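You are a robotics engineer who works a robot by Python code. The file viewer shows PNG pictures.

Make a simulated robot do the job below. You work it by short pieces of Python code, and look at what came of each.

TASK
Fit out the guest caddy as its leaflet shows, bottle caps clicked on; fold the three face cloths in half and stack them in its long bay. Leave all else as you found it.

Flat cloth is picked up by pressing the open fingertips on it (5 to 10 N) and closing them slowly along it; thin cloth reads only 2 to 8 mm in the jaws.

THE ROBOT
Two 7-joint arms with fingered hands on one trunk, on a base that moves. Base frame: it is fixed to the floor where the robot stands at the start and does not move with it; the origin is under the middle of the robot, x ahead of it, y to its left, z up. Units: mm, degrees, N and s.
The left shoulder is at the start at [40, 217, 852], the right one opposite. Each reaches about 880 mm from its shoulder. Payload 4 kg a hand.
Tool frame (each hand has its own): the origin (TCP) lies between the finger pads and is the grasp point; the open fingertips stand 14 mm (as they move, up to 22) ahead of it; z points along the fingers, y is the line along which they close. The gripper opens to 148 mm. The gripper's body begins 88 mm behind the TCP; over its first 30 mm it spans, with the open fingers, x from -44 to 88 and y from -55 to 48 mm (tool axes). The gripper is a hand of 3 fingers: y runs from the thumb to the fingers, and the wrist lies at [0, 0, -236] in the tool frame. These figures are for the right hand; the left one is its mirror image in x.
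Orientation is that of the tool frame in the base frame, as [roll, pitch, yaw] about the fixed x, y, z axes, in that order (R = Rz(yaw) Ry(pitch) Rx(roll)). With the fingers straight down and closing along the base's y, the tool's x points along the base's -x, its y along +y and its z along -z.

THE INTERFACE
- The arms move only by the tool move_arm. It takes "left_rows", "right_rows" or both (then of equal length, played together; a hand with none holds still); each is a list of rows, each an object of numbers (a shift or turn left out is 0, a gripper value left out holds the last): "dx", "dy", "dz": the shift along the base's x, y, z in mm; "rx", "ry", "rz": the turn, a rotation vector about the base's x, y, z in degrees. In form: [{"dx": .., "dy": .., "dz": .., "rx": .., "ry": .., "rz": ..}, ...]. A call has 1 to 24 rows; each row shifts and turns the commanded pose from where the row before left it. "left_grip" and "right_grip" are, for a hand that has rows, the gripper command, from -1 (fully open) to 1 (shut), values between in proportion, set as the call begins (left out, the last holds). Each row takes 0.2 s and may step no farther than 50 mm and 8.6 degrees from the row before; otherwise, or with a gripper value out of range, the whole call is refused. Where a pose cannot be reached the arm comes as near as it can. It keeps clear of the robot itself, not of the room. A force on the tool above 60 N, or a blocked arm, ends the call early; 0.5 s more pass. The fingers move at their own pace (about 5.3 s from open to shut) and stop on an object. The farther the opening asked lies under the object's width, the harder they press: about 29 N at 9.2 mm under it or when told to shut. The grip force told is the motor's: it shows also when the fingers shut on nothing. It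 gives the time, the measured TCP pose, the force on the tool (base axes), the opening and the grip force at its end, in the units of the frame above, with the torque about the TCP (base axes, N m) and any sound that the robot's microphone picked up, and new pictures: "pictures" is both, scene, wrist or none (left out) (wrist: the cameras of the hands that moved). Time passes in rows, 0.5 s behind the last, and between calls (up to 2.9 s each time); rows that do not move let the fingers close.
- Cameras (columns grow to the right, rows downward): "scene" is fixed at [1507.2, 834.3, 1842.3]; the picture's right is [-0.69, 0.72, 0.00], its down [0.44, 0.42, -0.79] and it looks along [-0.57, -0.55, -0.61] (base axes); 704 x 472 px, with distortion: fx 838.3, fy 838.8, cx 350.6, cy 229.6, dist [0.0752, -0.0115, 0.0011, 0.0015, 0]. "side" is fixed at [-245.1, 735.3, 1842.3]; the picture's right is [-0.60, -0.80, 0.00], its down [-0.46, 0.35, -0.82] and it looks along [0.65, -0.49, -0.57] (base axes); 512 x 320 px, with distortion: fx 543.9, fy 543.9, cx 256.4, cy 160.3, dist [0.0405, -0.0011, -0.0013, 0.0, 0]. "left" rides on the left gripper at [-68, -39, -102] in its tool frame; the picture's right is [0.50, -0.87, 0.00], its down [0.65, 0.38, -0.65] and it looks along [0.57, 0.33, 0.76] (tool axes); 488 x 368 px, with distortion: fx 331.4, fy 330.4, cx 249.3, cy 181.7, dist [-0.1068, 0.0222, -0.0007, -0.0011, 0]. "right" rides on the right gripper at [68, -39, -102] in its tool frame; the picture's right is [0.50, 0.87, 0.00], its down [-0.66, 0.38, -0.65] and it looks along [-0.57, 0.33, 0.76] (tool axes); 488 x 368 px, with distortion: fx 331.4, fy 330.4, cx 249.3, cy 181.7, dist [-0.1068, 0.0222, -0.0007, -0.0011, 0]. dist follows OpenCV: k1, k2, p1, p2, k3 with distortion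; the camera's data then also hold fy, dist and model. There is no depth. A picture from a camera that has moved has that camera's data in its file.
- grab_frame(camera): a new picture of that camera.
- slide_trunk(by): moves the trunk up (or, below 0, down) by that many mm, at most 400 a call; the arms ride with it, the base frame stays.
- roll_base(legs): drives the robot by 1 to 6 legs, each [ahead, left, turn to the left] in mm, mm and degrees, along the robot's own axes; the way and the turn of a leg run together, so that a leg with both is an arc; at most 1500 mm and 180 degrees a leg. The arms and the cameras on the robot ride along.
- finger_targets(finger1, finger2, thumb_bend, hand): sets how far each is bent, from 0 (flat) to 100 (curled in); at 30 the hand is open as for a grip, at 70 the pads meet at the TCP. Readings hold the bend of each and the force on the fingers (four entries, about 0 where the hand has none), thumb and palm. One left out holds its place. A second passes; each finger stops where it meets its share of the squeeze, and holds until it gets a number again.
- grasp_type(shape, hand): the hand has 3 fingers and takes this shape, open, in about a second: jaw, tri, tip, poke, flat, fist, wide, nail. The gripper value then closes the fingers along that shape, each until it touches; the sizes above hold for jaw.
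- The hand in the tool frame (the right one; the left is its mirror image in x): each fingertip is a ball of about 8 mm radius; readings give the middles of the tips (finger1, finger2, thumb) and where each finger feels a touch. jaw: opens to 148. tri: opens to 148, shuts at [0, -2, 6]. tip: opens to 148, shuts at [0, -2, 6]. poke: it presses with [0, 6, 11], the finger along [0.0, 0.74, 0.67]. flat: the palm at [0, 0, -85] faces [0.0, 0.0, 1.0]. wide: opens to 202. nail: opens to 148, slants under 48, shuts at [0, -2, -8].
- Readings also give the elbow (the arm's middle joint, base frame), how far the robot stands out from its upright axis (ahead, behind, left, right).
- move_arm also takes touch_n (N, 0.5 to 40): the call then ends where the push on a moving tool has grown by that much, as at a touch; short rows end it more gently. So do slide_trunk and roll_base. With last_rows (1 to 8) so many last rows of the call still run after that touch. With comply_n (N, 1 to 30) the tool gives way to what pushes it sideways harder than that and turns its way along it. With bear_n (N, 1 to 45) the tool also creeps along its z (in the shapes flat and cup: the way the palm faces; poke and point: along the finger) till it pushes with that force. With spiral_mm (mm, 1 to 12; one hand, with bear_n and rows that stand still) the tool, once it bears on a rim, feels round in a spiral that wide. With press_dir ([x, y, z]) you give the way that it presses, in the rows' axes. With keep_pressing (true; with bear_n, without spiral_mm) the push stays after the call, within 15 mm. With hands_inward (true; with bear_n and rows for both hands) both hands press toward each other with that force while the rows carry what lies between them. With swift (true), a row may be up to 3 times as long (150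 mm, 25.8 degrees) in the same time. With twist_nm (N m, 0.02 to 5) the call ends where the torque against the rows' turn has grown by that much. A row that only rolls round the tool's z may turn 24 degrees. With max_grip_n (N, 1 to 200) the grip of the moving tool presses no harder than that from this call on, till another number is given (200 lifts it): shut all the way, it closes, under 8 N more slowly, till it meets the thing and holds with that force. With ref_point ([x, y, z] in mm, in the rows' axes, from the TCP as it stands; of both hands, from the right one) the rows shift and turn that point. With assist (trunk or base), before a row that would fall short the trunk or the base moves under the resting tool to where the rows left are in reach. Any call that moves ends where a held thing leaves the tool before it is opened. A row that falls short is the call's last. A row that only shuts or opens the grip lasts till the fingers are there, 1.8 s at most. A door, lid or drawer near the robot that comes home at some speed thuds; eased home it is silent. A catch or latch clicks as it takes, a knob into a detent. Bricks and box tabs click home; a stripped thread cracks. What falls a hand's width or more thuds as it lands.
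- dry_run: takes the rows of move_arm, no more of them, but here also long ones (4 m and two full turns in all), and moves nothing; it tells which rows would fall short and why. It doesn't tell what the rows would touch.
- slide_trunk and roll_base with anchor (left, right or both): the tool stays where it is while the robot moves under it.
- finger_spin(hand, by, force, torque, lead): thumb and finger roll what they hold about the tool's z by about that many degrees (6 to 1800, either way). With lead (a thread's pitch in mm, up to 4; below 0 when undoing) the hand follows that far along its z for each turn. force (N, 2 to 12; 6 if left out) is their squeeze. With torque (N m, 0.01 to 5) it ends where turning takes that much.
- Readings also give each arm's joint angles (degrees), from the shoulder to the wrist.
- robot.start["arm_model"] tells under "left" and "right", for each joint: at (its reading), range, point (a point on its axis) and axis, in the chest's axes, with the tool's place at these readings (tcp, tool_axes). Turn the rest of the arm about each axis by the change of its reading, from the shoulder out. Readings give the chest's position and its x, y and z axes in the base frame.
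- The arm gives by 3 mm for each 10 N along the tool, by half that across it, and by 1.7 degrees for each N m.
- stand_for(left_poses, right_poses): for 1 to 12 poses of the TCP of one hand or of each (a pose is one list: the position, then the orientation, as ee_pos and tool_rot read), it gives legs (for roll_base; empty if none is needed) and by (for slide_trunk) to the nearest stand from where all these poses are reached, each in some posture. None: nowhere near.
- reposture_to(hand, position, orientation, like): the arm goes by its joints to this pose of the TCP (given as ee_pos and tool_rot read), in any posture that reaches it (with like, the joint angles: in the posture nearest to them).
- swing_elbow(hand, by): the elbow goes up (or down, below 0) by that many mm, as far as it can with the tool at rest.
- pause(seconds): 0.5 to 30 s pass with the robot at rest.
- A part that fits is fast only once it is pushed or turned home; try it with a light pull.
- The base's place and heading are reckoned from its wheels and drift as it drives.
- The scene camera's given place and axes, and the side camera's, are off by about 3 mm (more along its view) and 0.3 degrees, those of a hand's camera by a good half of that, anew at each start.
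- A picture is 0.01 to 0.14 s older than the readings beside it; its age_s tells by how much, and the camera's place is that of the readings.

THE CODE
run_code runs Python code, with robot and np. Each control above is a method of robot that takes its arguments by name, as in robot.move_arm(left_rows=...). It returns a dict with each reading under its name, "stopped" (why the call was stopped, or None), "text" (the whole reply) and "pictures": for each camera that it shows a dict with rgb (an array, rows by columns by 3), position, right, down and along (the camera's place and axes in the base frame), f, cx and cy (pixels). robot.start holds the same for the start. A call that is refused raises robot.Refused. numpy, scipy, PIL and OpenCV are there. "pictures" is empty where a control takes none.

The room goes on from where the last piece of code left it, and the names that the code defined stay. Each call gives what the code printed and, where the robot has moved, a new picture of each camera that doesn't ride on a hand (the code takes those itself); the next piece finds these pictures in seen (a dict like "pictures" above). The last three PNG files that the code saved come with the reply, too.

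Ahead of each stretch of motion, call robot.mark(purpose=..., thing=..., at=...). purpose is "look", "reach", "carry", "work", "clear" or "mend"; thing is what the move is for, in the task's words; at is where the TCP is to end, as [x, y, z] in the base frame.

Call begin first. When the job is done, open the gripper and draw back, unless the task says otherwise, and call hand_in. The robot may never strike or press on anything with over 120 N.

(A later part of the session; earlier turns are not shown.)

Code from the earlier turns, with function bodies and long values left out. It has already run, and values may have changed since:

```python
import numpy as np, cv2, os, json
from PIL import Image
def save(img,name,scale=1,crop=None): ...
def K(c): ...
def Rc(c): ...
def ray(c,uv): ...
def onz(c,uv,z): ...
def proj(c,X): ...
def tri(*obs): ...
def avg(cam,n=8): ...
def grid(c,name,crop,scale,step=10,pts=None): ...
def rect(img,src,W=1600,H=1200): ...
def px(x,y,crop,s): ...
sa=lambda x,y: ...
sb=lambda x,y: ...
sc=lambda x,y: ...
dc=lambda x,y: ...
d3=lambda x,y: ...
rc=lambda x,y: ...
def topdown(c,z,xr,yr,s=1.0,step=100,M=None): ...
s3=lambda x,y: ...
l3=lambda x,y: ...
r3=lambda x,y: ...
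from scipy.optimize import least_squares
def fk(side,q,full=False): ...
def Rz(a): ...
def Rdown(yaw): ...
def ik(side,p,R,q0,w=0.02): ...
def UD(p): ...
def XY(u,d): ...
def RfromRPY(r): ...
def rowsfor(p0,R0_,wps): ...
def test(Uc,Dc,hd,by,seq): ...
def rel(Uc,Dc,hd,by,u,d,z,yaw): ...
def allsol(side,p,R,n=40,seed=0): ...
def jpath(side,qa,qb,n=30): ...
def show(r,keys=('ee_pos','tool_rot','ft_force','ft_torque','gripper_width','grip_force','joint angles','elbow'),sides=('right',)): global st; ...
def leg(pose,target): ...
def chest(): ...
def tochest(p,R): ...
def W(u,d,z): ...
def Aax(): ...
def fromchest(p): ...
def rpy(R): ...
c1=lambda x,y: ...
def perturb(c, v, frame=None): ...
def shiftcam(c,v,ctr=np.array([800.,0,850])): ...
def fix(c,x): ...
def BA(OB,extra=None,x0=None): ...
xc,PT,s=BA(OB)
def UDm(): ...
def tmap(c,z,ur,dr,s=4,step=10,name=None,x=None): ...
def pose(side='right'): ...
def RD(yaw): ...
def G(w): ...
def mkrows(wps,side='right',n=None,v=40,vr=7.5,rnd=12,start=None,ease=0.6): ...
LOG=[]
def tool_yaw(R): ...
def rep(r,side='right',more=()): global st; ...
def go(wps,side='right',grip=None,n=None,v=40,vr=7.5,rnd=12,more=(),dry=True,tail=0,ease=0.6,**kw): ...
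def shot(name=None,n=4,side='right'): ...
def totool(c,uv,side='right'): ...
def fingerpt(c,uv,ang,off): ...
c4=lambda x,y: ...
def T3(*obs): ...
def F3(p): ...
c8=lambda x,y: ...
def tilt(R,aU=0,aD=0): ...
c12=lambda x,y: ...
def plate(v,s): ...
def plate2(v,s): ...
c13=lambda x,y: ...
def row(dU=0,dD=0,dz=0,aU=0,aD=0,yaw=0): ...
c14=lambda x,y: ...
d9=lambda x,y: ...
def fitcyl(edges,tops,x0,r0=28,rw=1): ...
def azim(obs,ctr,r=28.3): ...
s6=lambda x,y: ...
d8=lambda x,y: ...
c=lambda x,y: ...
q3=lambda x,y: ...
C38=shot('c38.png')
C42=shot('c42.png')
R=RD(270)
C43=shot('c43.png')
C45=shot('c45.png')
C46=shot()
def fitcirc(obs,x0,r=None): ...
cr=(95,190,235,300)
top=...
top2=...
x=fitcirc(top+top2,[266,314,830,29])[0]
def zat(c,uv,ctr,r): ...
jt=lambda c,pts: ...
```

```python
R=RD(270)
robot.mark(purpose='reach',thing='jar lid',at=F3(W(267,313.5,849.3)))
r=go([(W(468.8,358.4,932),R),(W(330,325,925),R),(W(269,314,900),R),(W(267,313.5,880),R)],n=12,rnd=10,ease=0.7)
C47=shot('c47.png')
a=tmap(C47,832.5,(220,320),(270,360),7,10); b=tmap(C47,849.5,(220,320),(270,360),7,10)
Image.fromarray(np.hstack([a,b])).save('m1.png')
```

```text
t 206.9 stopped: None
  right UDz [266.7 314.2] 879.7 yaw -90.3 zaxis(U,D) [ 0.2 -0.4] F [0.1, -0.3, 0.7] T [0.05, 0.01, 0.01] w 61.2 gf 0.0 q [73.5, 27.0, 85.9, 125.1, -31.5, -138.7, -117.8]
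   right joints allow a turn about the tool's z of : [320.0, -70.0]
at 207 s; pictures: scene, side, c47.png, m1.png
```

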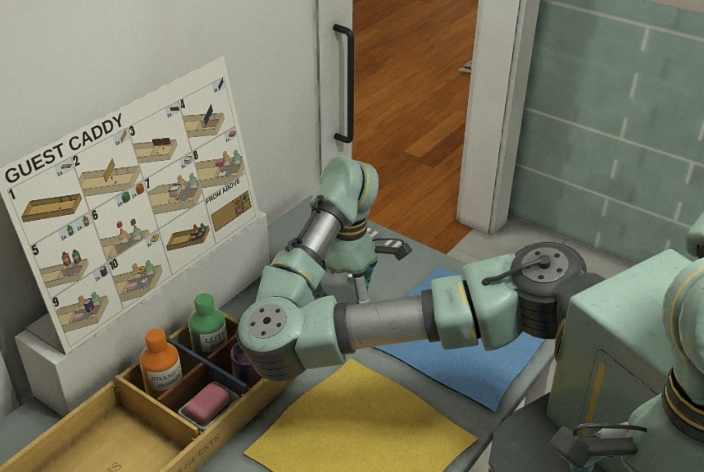

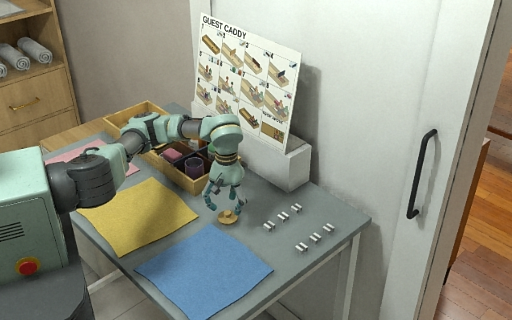

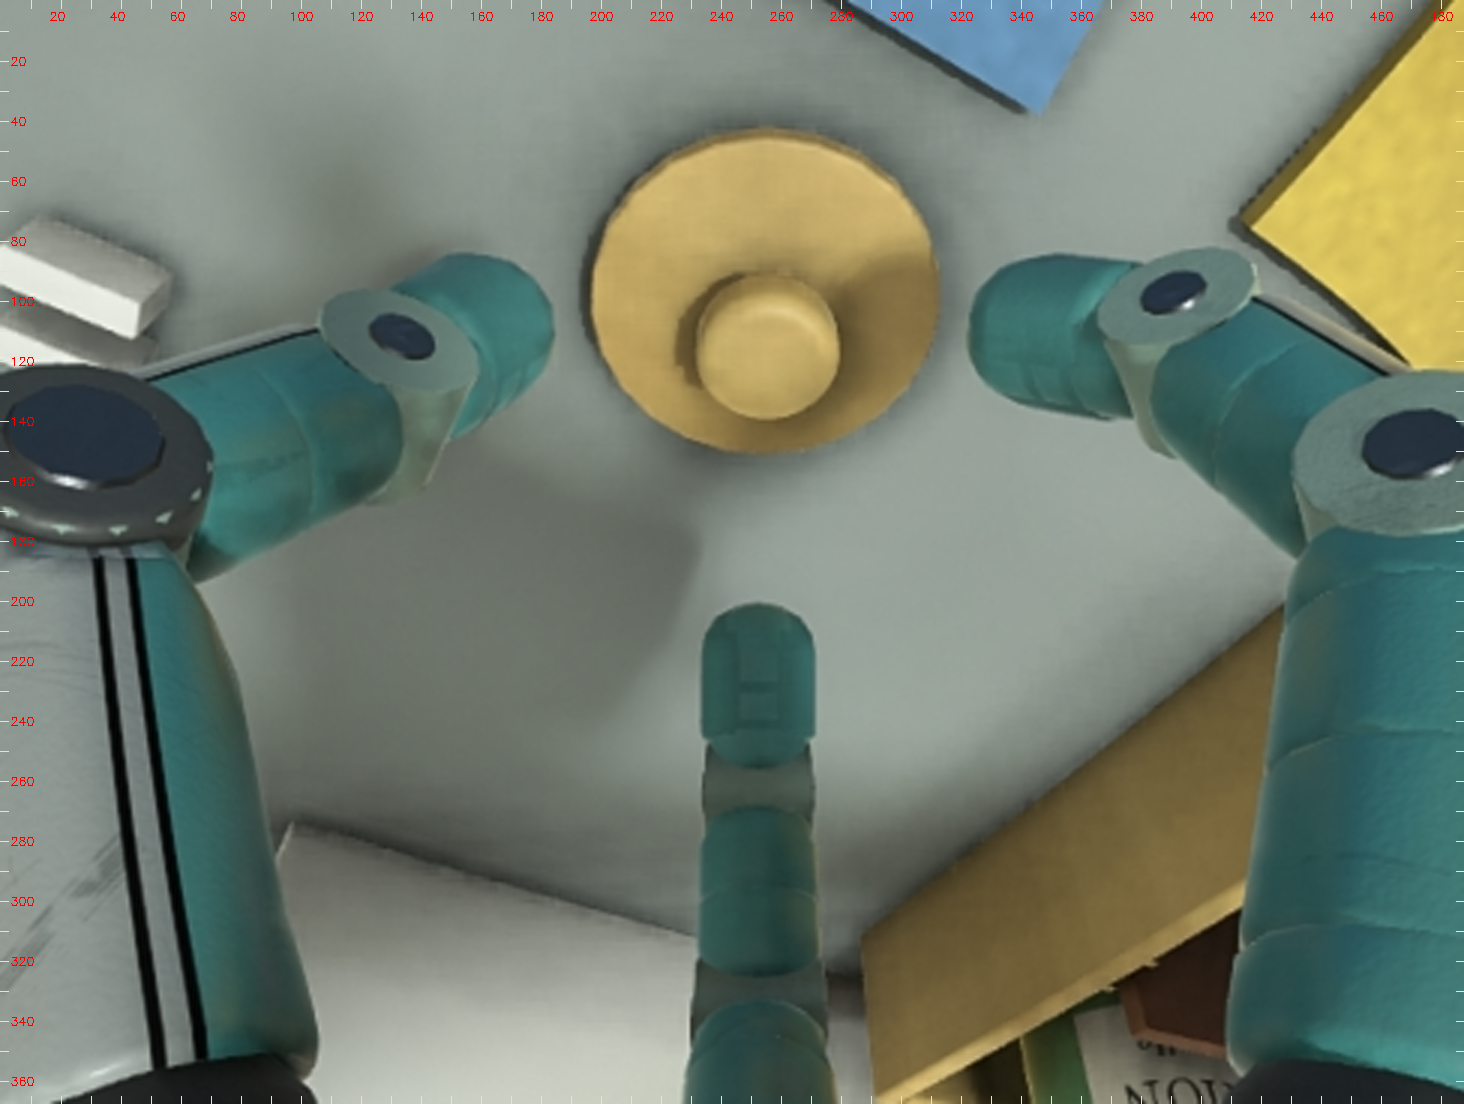

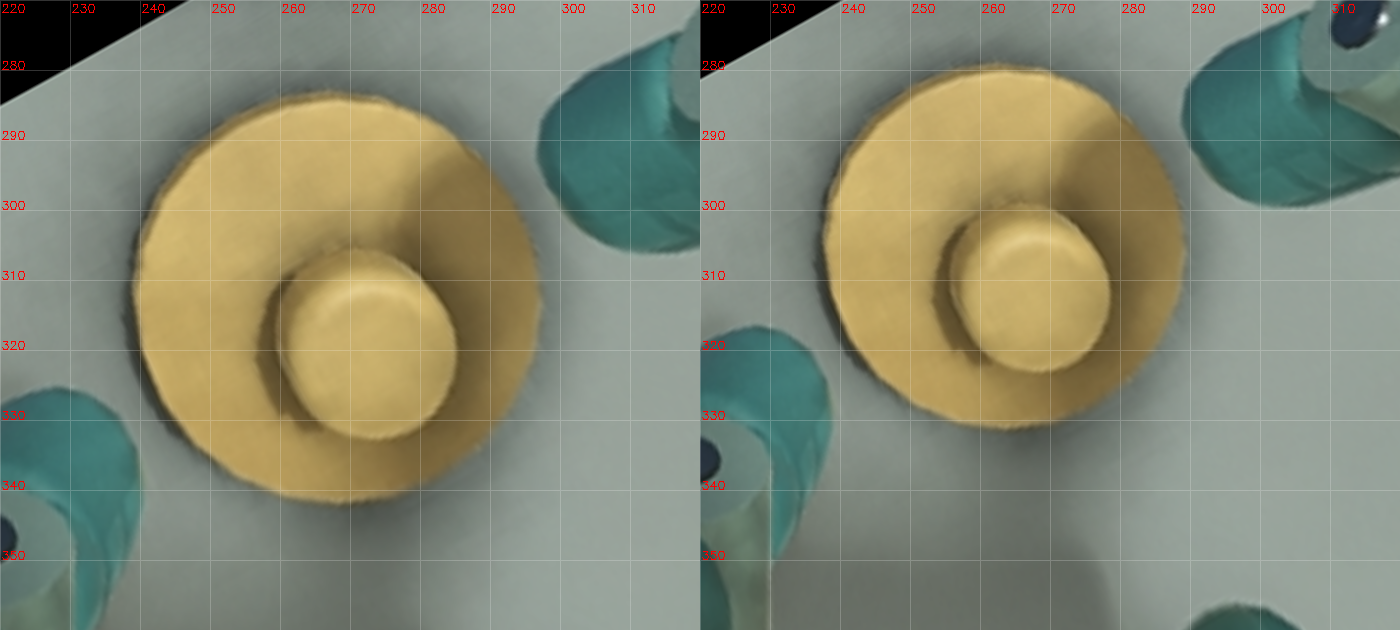

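```python
r=go([(W(267.5,312.8,849.5),R)],n=4,grip=34)
r=rep(robot.move_arm(right_rows=[{'dz':0.}],right_grip=G(8),max_grip_n=22),more=('fingertips','finger forces','bend'))
C48=shot('c48.png')
tmap(C48,832.5,(220,320),(270,360),9,10,'m1.png');
```

```text
t 208.2 stopped: None
  right UDz [267.5 312.2] 849.1 yaw -90.2 zaxis(U,D) [-0.3 -0.2] F [0.1, -0.6, 0.6] T [0.1, 0.01, 0.01] w 32.8 gf 0.1 q [70.0, 25.0, 90.8, 125.4, -28.7, -135.5, -118.3]
   right joints allow a turn about the tool's z of : [330.0, -80.0]
t 209.3 stopped: None
  right UDz [267.4 312.6] 848.9 yaw -90.2 zaxis(U,D) [-0.3 -0.1] F [-0.1, 0.1, 0.5] T [-0.01, -0.03, 0.01] w 19.2 gf 21.6 q [70.0, 25.0, 90.8, 125.4, -28.7, -135.4, -118.3]
     fingertips [[13.4, 7.6, 5.2], [-13.9, 7.8, 5.2], [0.8, -14.9, 5.2]]
     finger forces [18.3, 18.8, 0.0, 0.0, 18.2, 0.0]
     bend [66.0, 66.0, 65.0]
   left_mean force : [-0.72, 0.15, 0.47]
   right_mean force : [-0.08, -0.09, 0.53]
   right_touch : [[8.1, 6.1, 5.8], [-9.6, 5.9, 5.6], [0.6, -10.6, 6.5]]
   right joints allow a turn about the tool's z of : [330.0, -80.0]
at 209 s; pictures: scene, side, c48.png, m1.png
```

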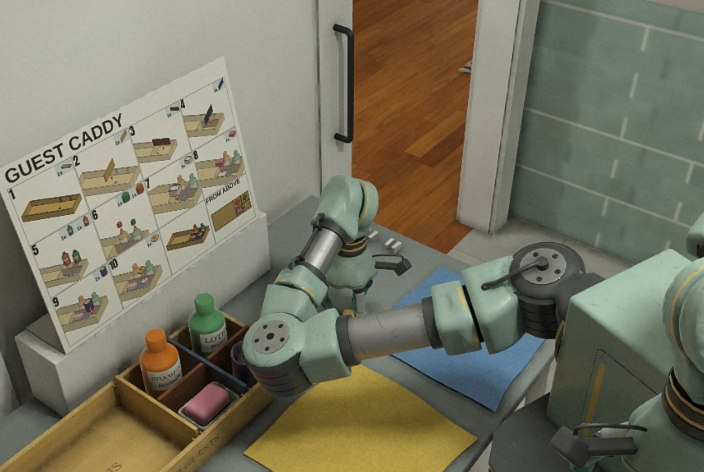

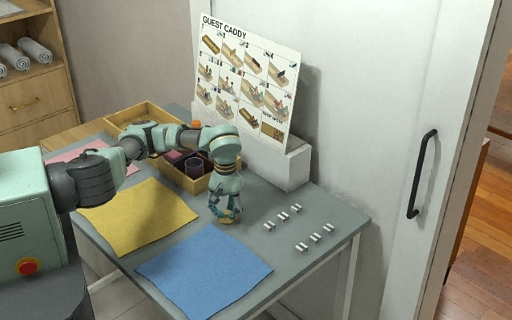

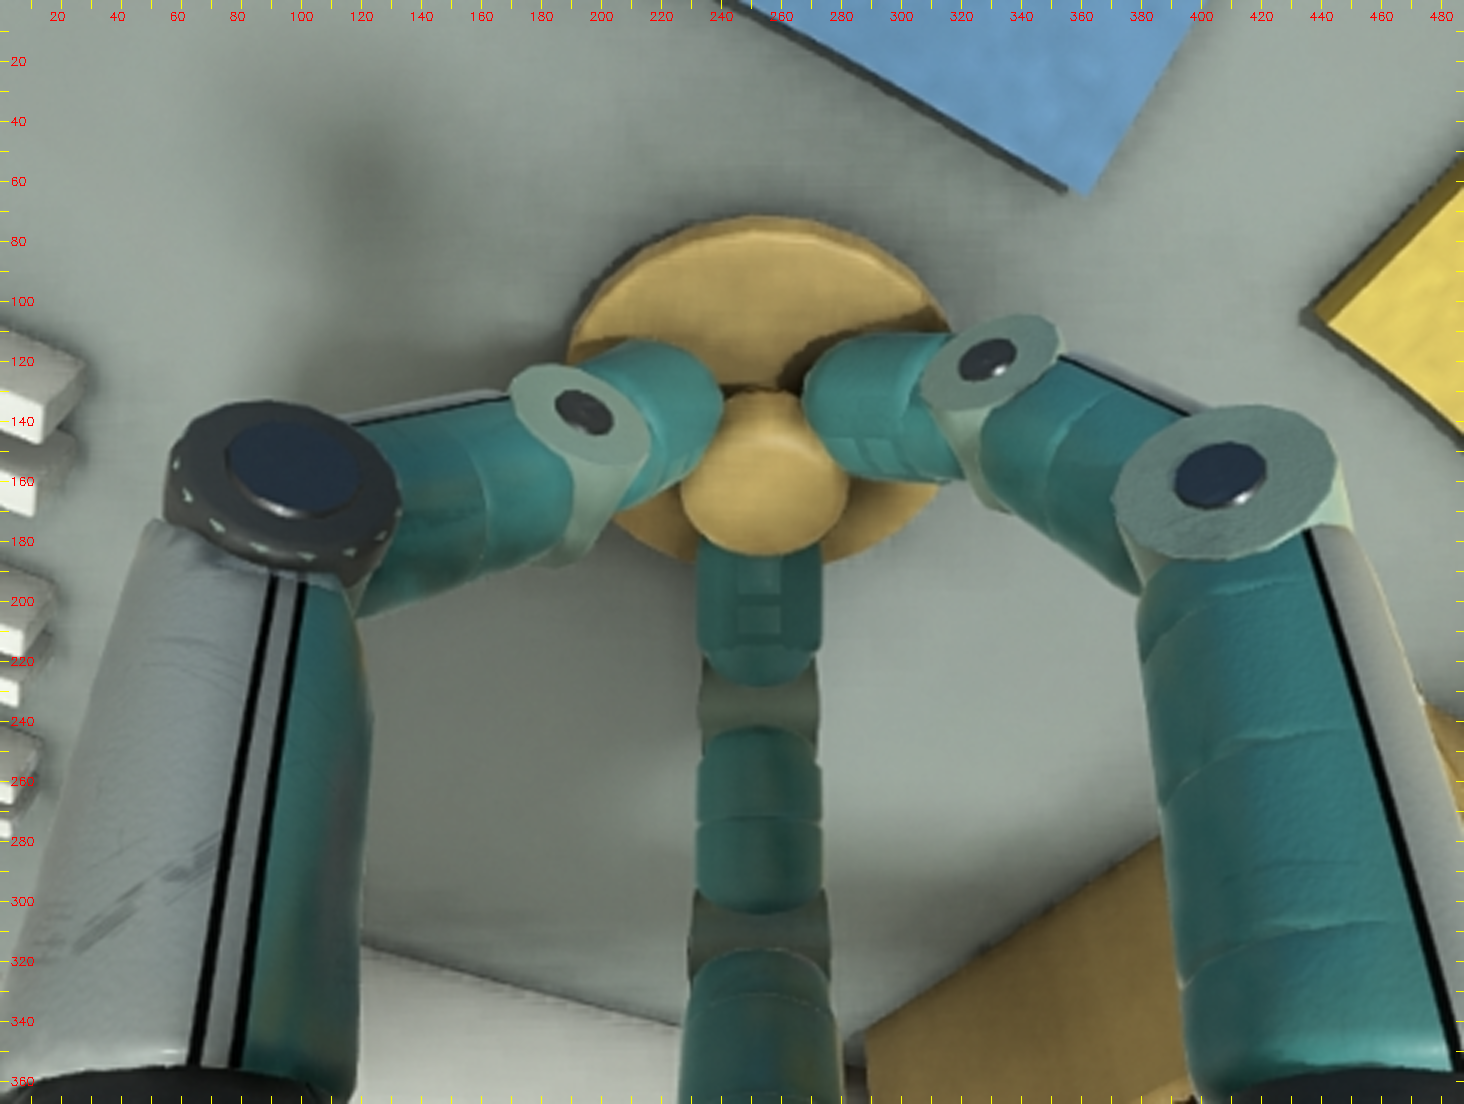

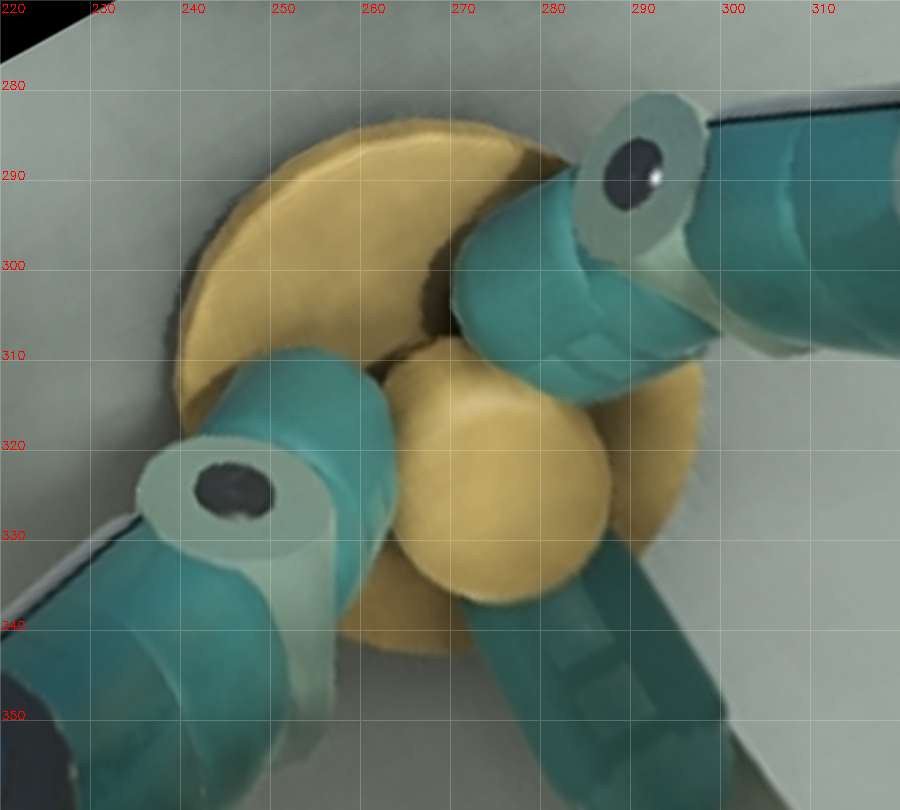

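```python
robot.mark(purpose='carry',thing='jar lid',at=F3(W(469.3,358.3,915)))
r=go([(W(272,314,900),R),(W(345,332,942),R),(W(468,358,946),R),(W(469.2,358.2,929),R)],n=12,rnd=10,ease=0.7,more=('fingertips','finger forces'))
C49=shot('c49.png')
p,_=pose()
a=tmap(C49,p[2]-16.4,(425,515),(315,405),8,10); b=tmap(C49,893,(425,515),(315,405),8,10)
Image.fromarray(np.hstack([a,b])).save('m1.png')
```

```text
t 212.2 stopped: None
  right UDz [469.7 357.8] 929.8 yaw -89.8 zaxis(U,D) [-0.1  0.2] F [0.3, -0.1, 0.0] T [0.01, 0.03, 0.03] w 19.2 gf 22.1 q [86.1, 4.1, 77.4, 108.4, -43.2, -129.8, -85.7]
     fingertips [[13.4, 7.6, 5.2], [-13.9, 7.8, 5.2], [0.8, -14.9, 5.2]]
     finger forces [18.3, 18.5, 0.0, 0.0, 18.1, 0.0]
   right_touch : [[9.5, 6.7, 5.7], [-10.0, 6.1, 6.6], [0.1, -9.6, 5.8]]
   right joints allow a turn about the tool's z of : [270.0, -110.0]
at 212 s; pictures: scene, side, c49.png, m1.png
```

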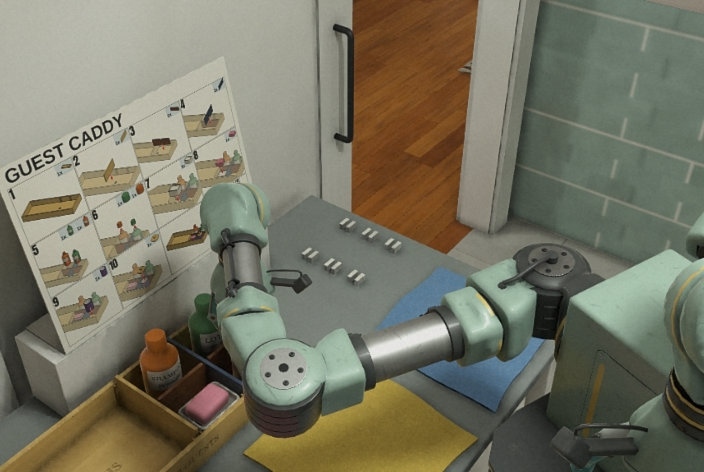

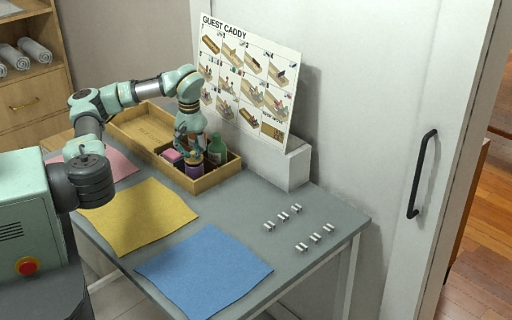

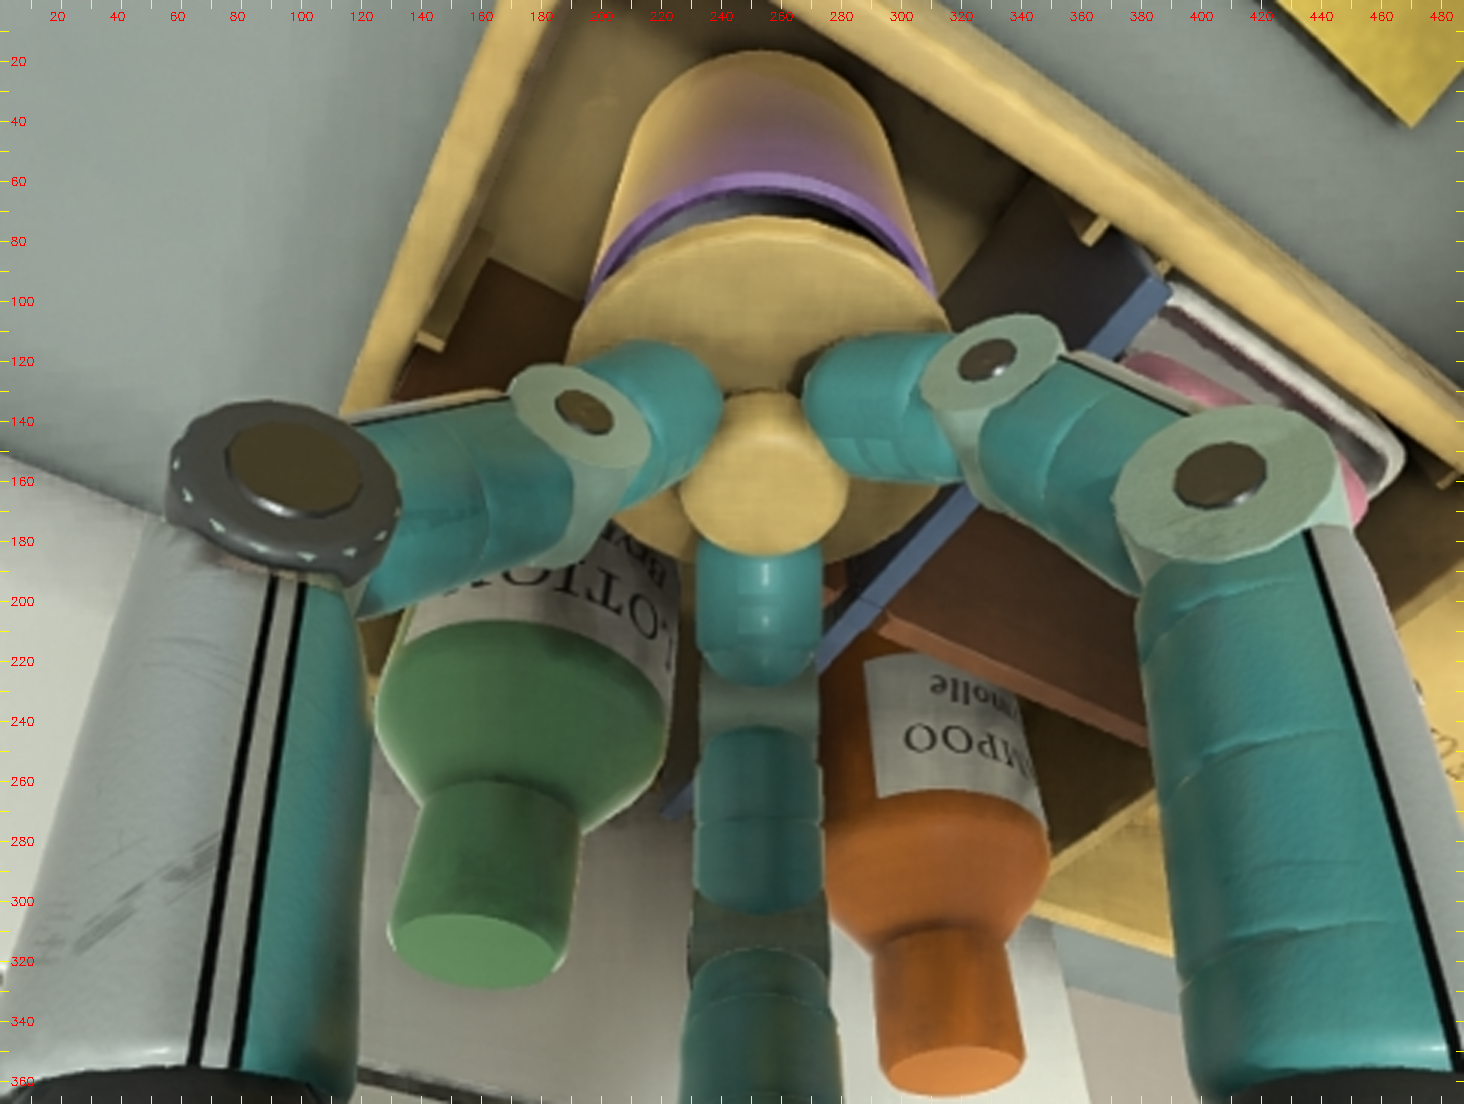

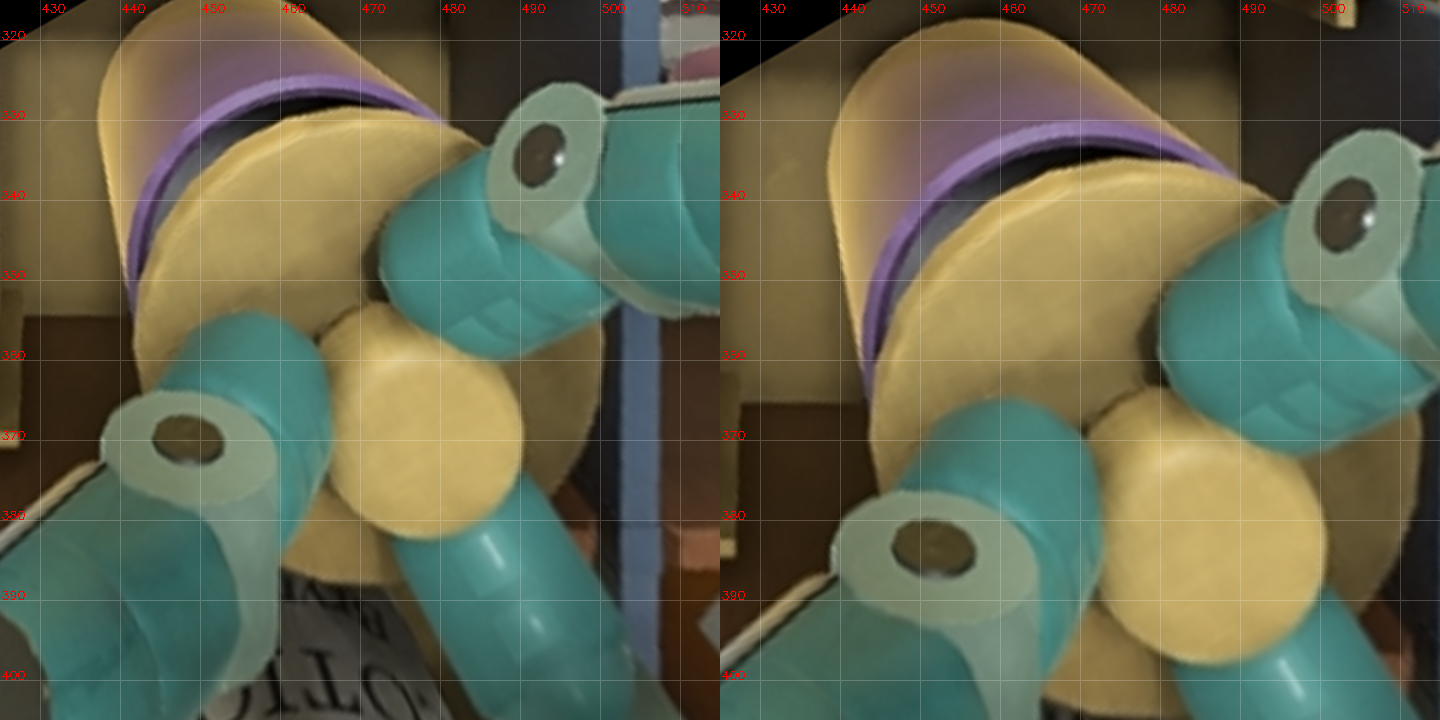

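```python
r=go([(W(469.2,357.5,911),R)],n=6,touch_n=4,more=('fingertips','finger forces'))
C50=shot('c50.png')
```

```text
t 214.0 stopped: stopped in row 6 (right hand): the force on the tool changed by as much as was asked; the commanded pose now lies on the row's line, as far along as the tool got
  right UDz [469.7 357.2] 914.8 yaw -89.8 zaxis(U,D) [0.  0.2] F [0.0, 0.0, 2.5] T [0.05, 0.01, 0.03] w 19.2 gf 21.6 q [84.5, 3.8, 78.8, 108.9, -42.0, -128.7, -86.3]
     fingertips [[13.9, 7.9, 4.9], [-13.9, 7.8, 5.2], [0.8, -14.9, 5.2]]
     finger forces [18.8, 20.3, 0.0, 0.1, 18.7, 0.1]
   right_touch : [[9.3, 6.3, 6.1], [-9.7, 6.1, 6.0], [-1.3, -9.6, 5.0]]
   right joints allow a turn about the tool's z of : [270.0, -110.0]
   stopped in row 6 (right hand) : the force on the tool changed by as much as was asked; the commanded pose now lies on the row's line, as far along as the tool got
at 214 s; pictures: scene, side, c50.png
```

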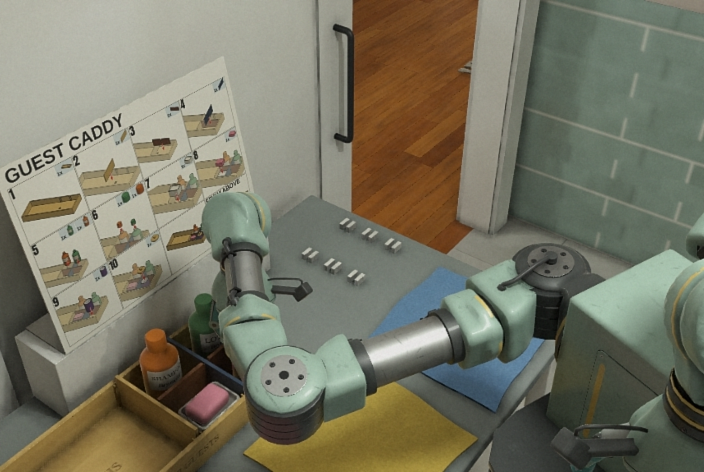

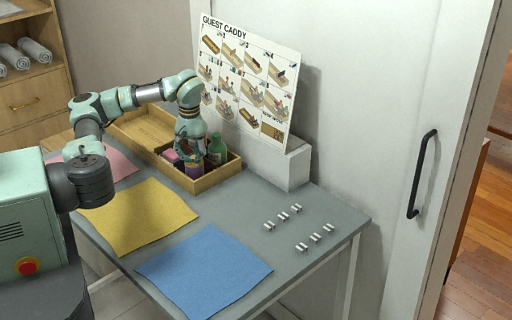

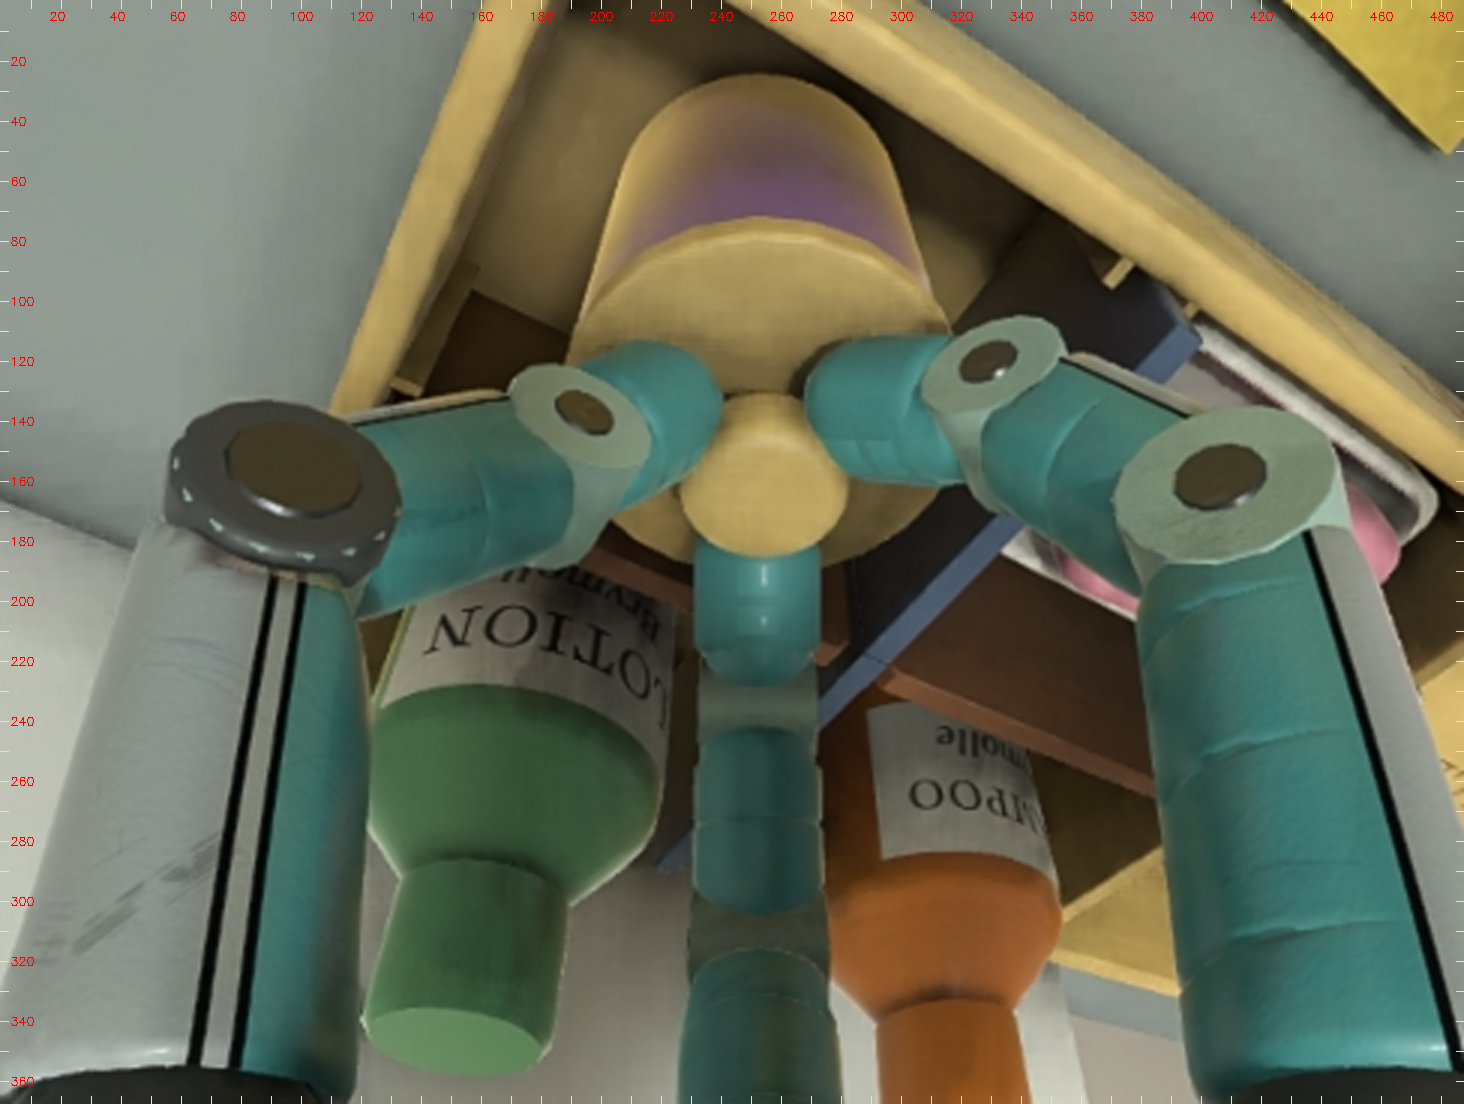

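```python
robot.mark(purpose='work',thing='jar lid',at=F3(W(469.5,357.3,912)))
r=rep(robot.move_arm(right_rows=[{'dz':-3.}]*5,touch_n=18),more=('fingertips','finger forces'))
print(r['text'][:400])
C51=shot('c51.png')
```

```text
t 215.7 stopped: stopped in row 5 (right hand): the force on the tool changed by as much as was asked; the commanded pose now lies on the row's line, as far along as the tool got
  right UDz [469.7 357.4] 914.3 yaw -90.0 zaxis(U,D) [0.2 0.3] F [-0.5, 0.9, 4.8] T [0.0, 0.02, 0.02] w 20.4 gf 22.1 q [84.6, 3.9, 79.0, 108.9, -41.9, -128.5, -86.2]
     fingertips [[13.9, 7.9, 4.9], [-13.9, 7.8, 5.2], [0.0, -14.4, 3.5]]
     finger forces [21.4, 20.6, 0.0, 0.0, 21.3, 0.1]
   right_touch : [[9.5, 6.7, 4.8], [-10.0, 5.1, 4.6], [-0.2, -10.1, 5.5]]
   right joints allow a turn about the tool's z of : [270.0, -110.0]
   stopped in row 5 (right hand) : the force on the tool changed by as much as was asked; the commanded pose now lies on the row's line, as far along as the tool got
time_s: 215.7
left_ee_pos: [1048.3, 756.1, 1235.8]
left_tool_rot: [-179.8, -0.2, 167.3]
left_ft_force: [-1.3, -0.6, -0.1]
left_ft_torque: [0.08, -0.21, -0.02]
left_gripper_width: 148.0
left_grip_force: 0.0
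left_shape: jaw
left_bend: [30.0, 30.0, 30.0]
left_finger forces: [0.0, 0.0, 0.1, 0.0, 0.0, 0.1]
left_fingertips: [[-70.7, 40.4, 5.1], [71.1, 40.7, 5.9], [-0.4, -81.6, 5.7]]
left_joint angles: [
at 216 s; pictures: scene, side, c51.png
```

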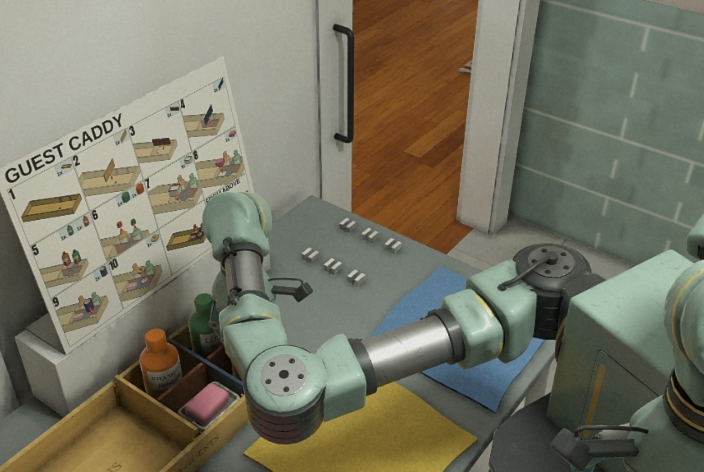

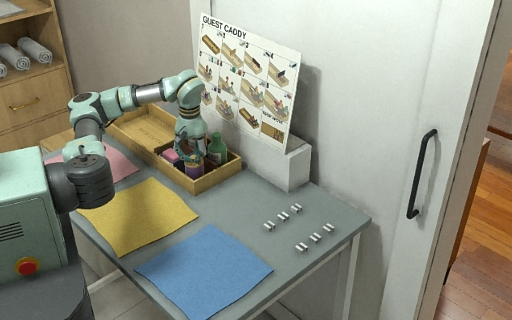

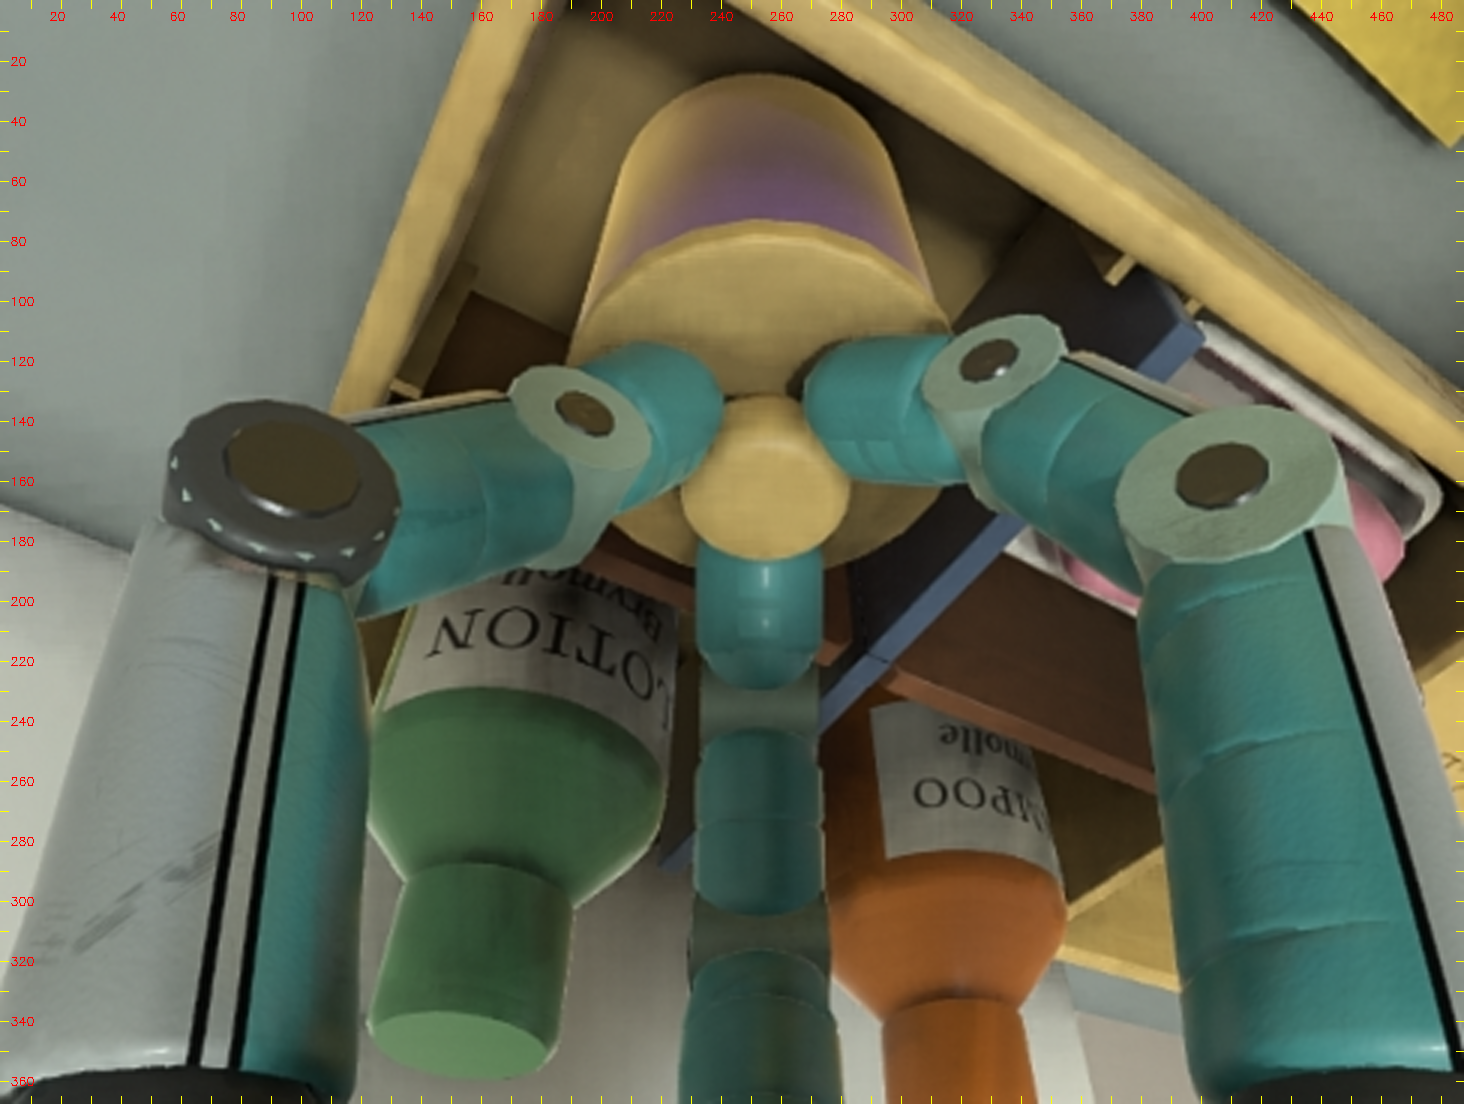

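```python
r=rep(robot.move_arm(right_rows=[{'dz':3.},{'dz':3.},{'dz':0.},{'dz':0.}]),more=('fingertips','finger forces','mean force'))
C52=shot('c52.png')
for L in LOG:
    if any('sound' in k or 'hear' in k for k in L): print({k:v for k,v in L.items() if k in('time_s','right_ft_force','right_ee_pos','stopped') or 'sound' in k or 'hear' in k})
```

```text
t 216.5 stopped: None
  right UDz [470.1 357.2] 918.2 yaw -90.1 zaxis(U,D) [0.3 0.3] F [0.3, -0.1, -0.1] T [0.02, 0.03, 0.01] w 20.0 gf 22.3 q [85.0, 3.9, 78.7, 109.0, -42.2, -128.7, -86.1]
     fingertips [[13.9, 7.9, 4.9], [-15.0, 7.7, 6.0], [0.2, -13.2, 5.1]]
     finger forces [20.1, 20.1, 0.0, 0.1, 19.9, 0.0]
     mean force [-0.3, -0.09, -0.01]
   left_mean force : [-0.64, -0.43, -0.42]
   right_mean force : [-0.3, -0.09, -0.01]
   right_touch : [[8.5, 6.9, 5.6], [-9.5, 5.5, 4.9], [-1.5, -9.9, 4.2]]
   right joints allow a turn about the tool's z of : [270.0, -110.0]
{'stopped': "stopped in row 14 (right hand): the force on the tool changed by as much as was asked; the commanded pose now lies on the row's line, as far along as the tool got", 'time_s': 139.3, 'right_ee_pos': [957.0, 2.6, 948.3], 'right_ft_force': [-0.4, 0.2, 1.4], 'heard': 'snap'}
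{'stopped': "stopped in row 16 (right hand): the force on the tool changed by as much as was asked; the commanded pose now lies on the row's line, as far along as the tool got", 'time_s': 160.9, 'right_ee_pos': [1060.2, 19.0, 948.2], 'right_ft_force': [-0.4, 1.5, 3.9], 'heard': 'snap'}
at 217 s; pictures: scene, side, c52.png
```

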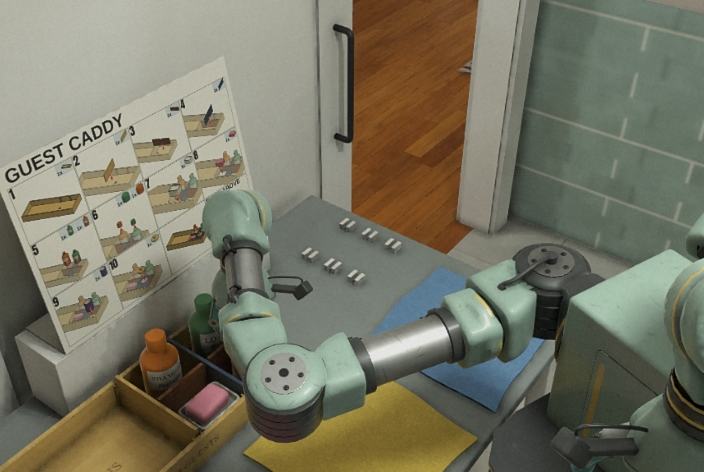

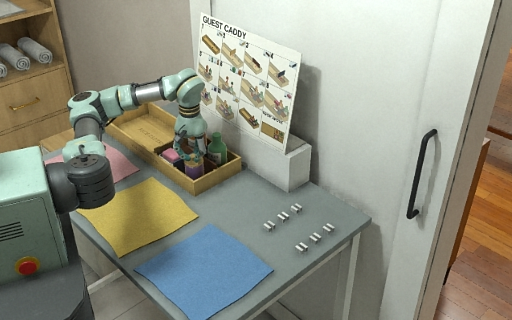

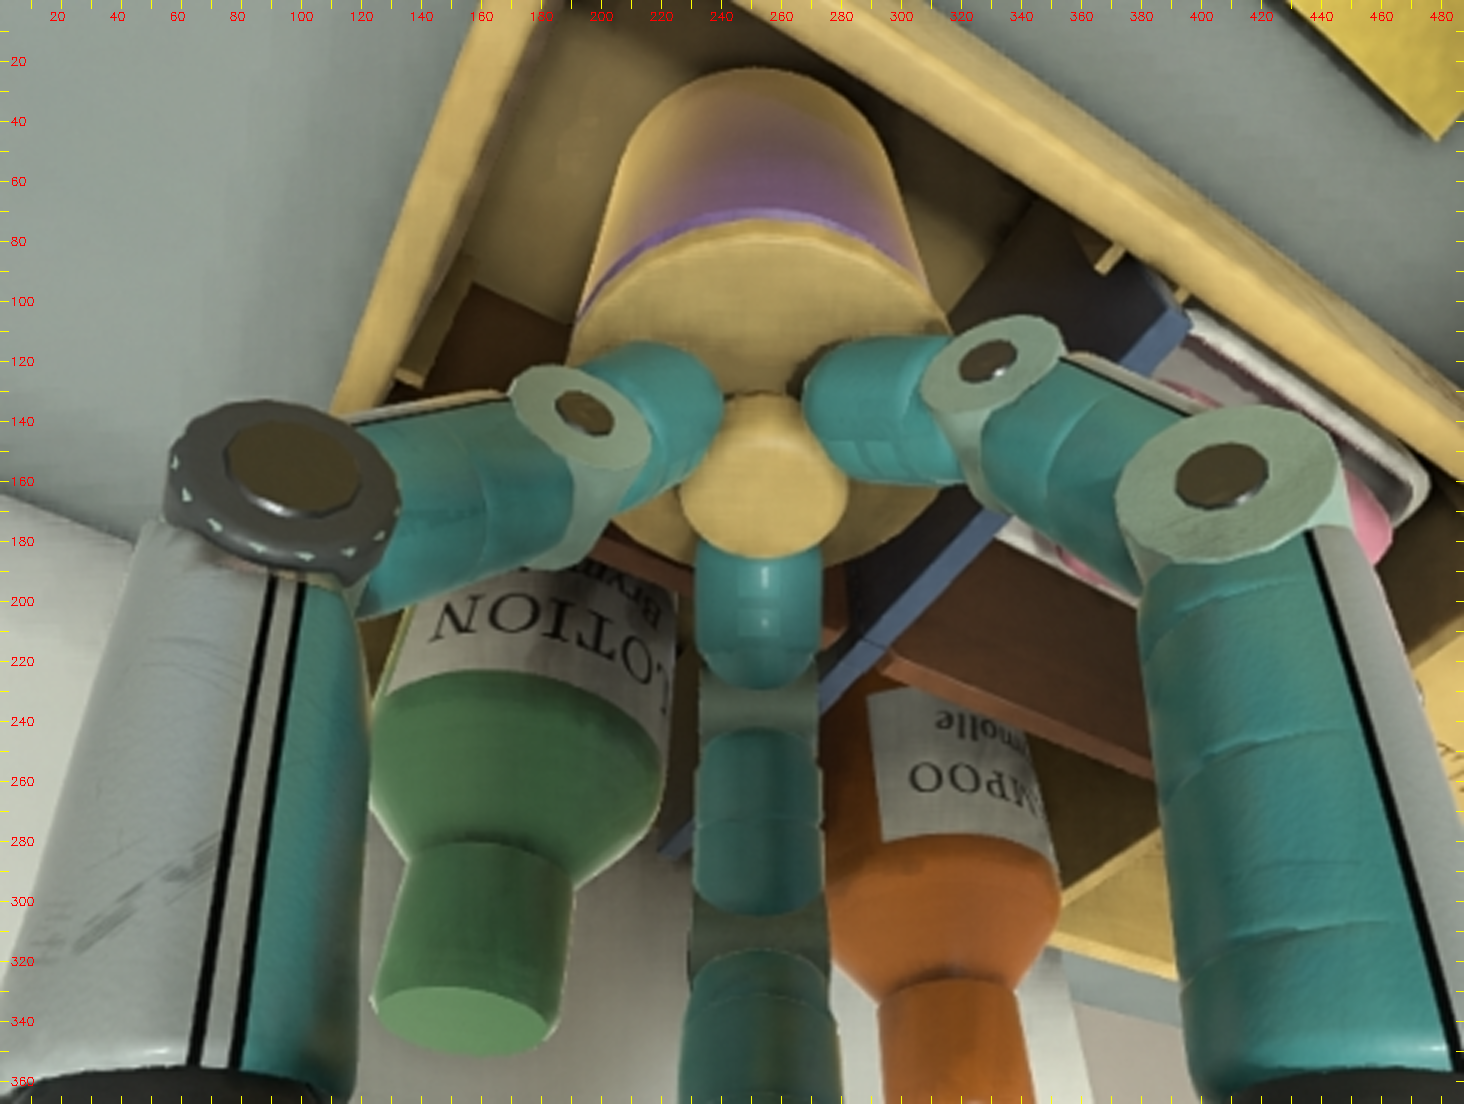

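```python
r=rep(robot.move_arm(right_rows=[{'dz':-4.}]*7,touch_n=29),more=('fingertips','finger forces'))
C53=shot('c53.png')
```

```text
t 218.4 stopped: stopped in row 7 (right hand): the force on the tool changed by as much as was asked; the commanded pose now lies on the row's line, as far along as the tool got
  right UDz [469.4 357.9] 913.7 yaw -90.0 zaxis(U,D) [0.1 0.5] F [0.3, 0.9, 5.9] T [-0.05, 0.04, 0.02] w 21.2 gf 22.0 q [84.5, 3.9, 79.0, 109.0, -41.9, -128.2, -86.5]
     fingertips [[13.5, 8.2, 3.7], [-15.2, 8.9, 3.3], [0.2, -14.2, 4.3]]
     finger forces [21.4, 20.6, 0.0, 0.0, 20.9, 0.0]
   right_touch : [[9.2, 5.7, 4.8], [-10.8, 5.6, 5.0], [-1.1, -8.8, 5.6]]
   right joints allow a turn about the tool's z of : [270.0, -110.0]
   stopped in row 7 (right hand) : the force on the tool changed by as much as was asked; the commanded pose now lies on the row's line, as far along as the tool got
at 218 s; pictures: scene, side, c53.png
```

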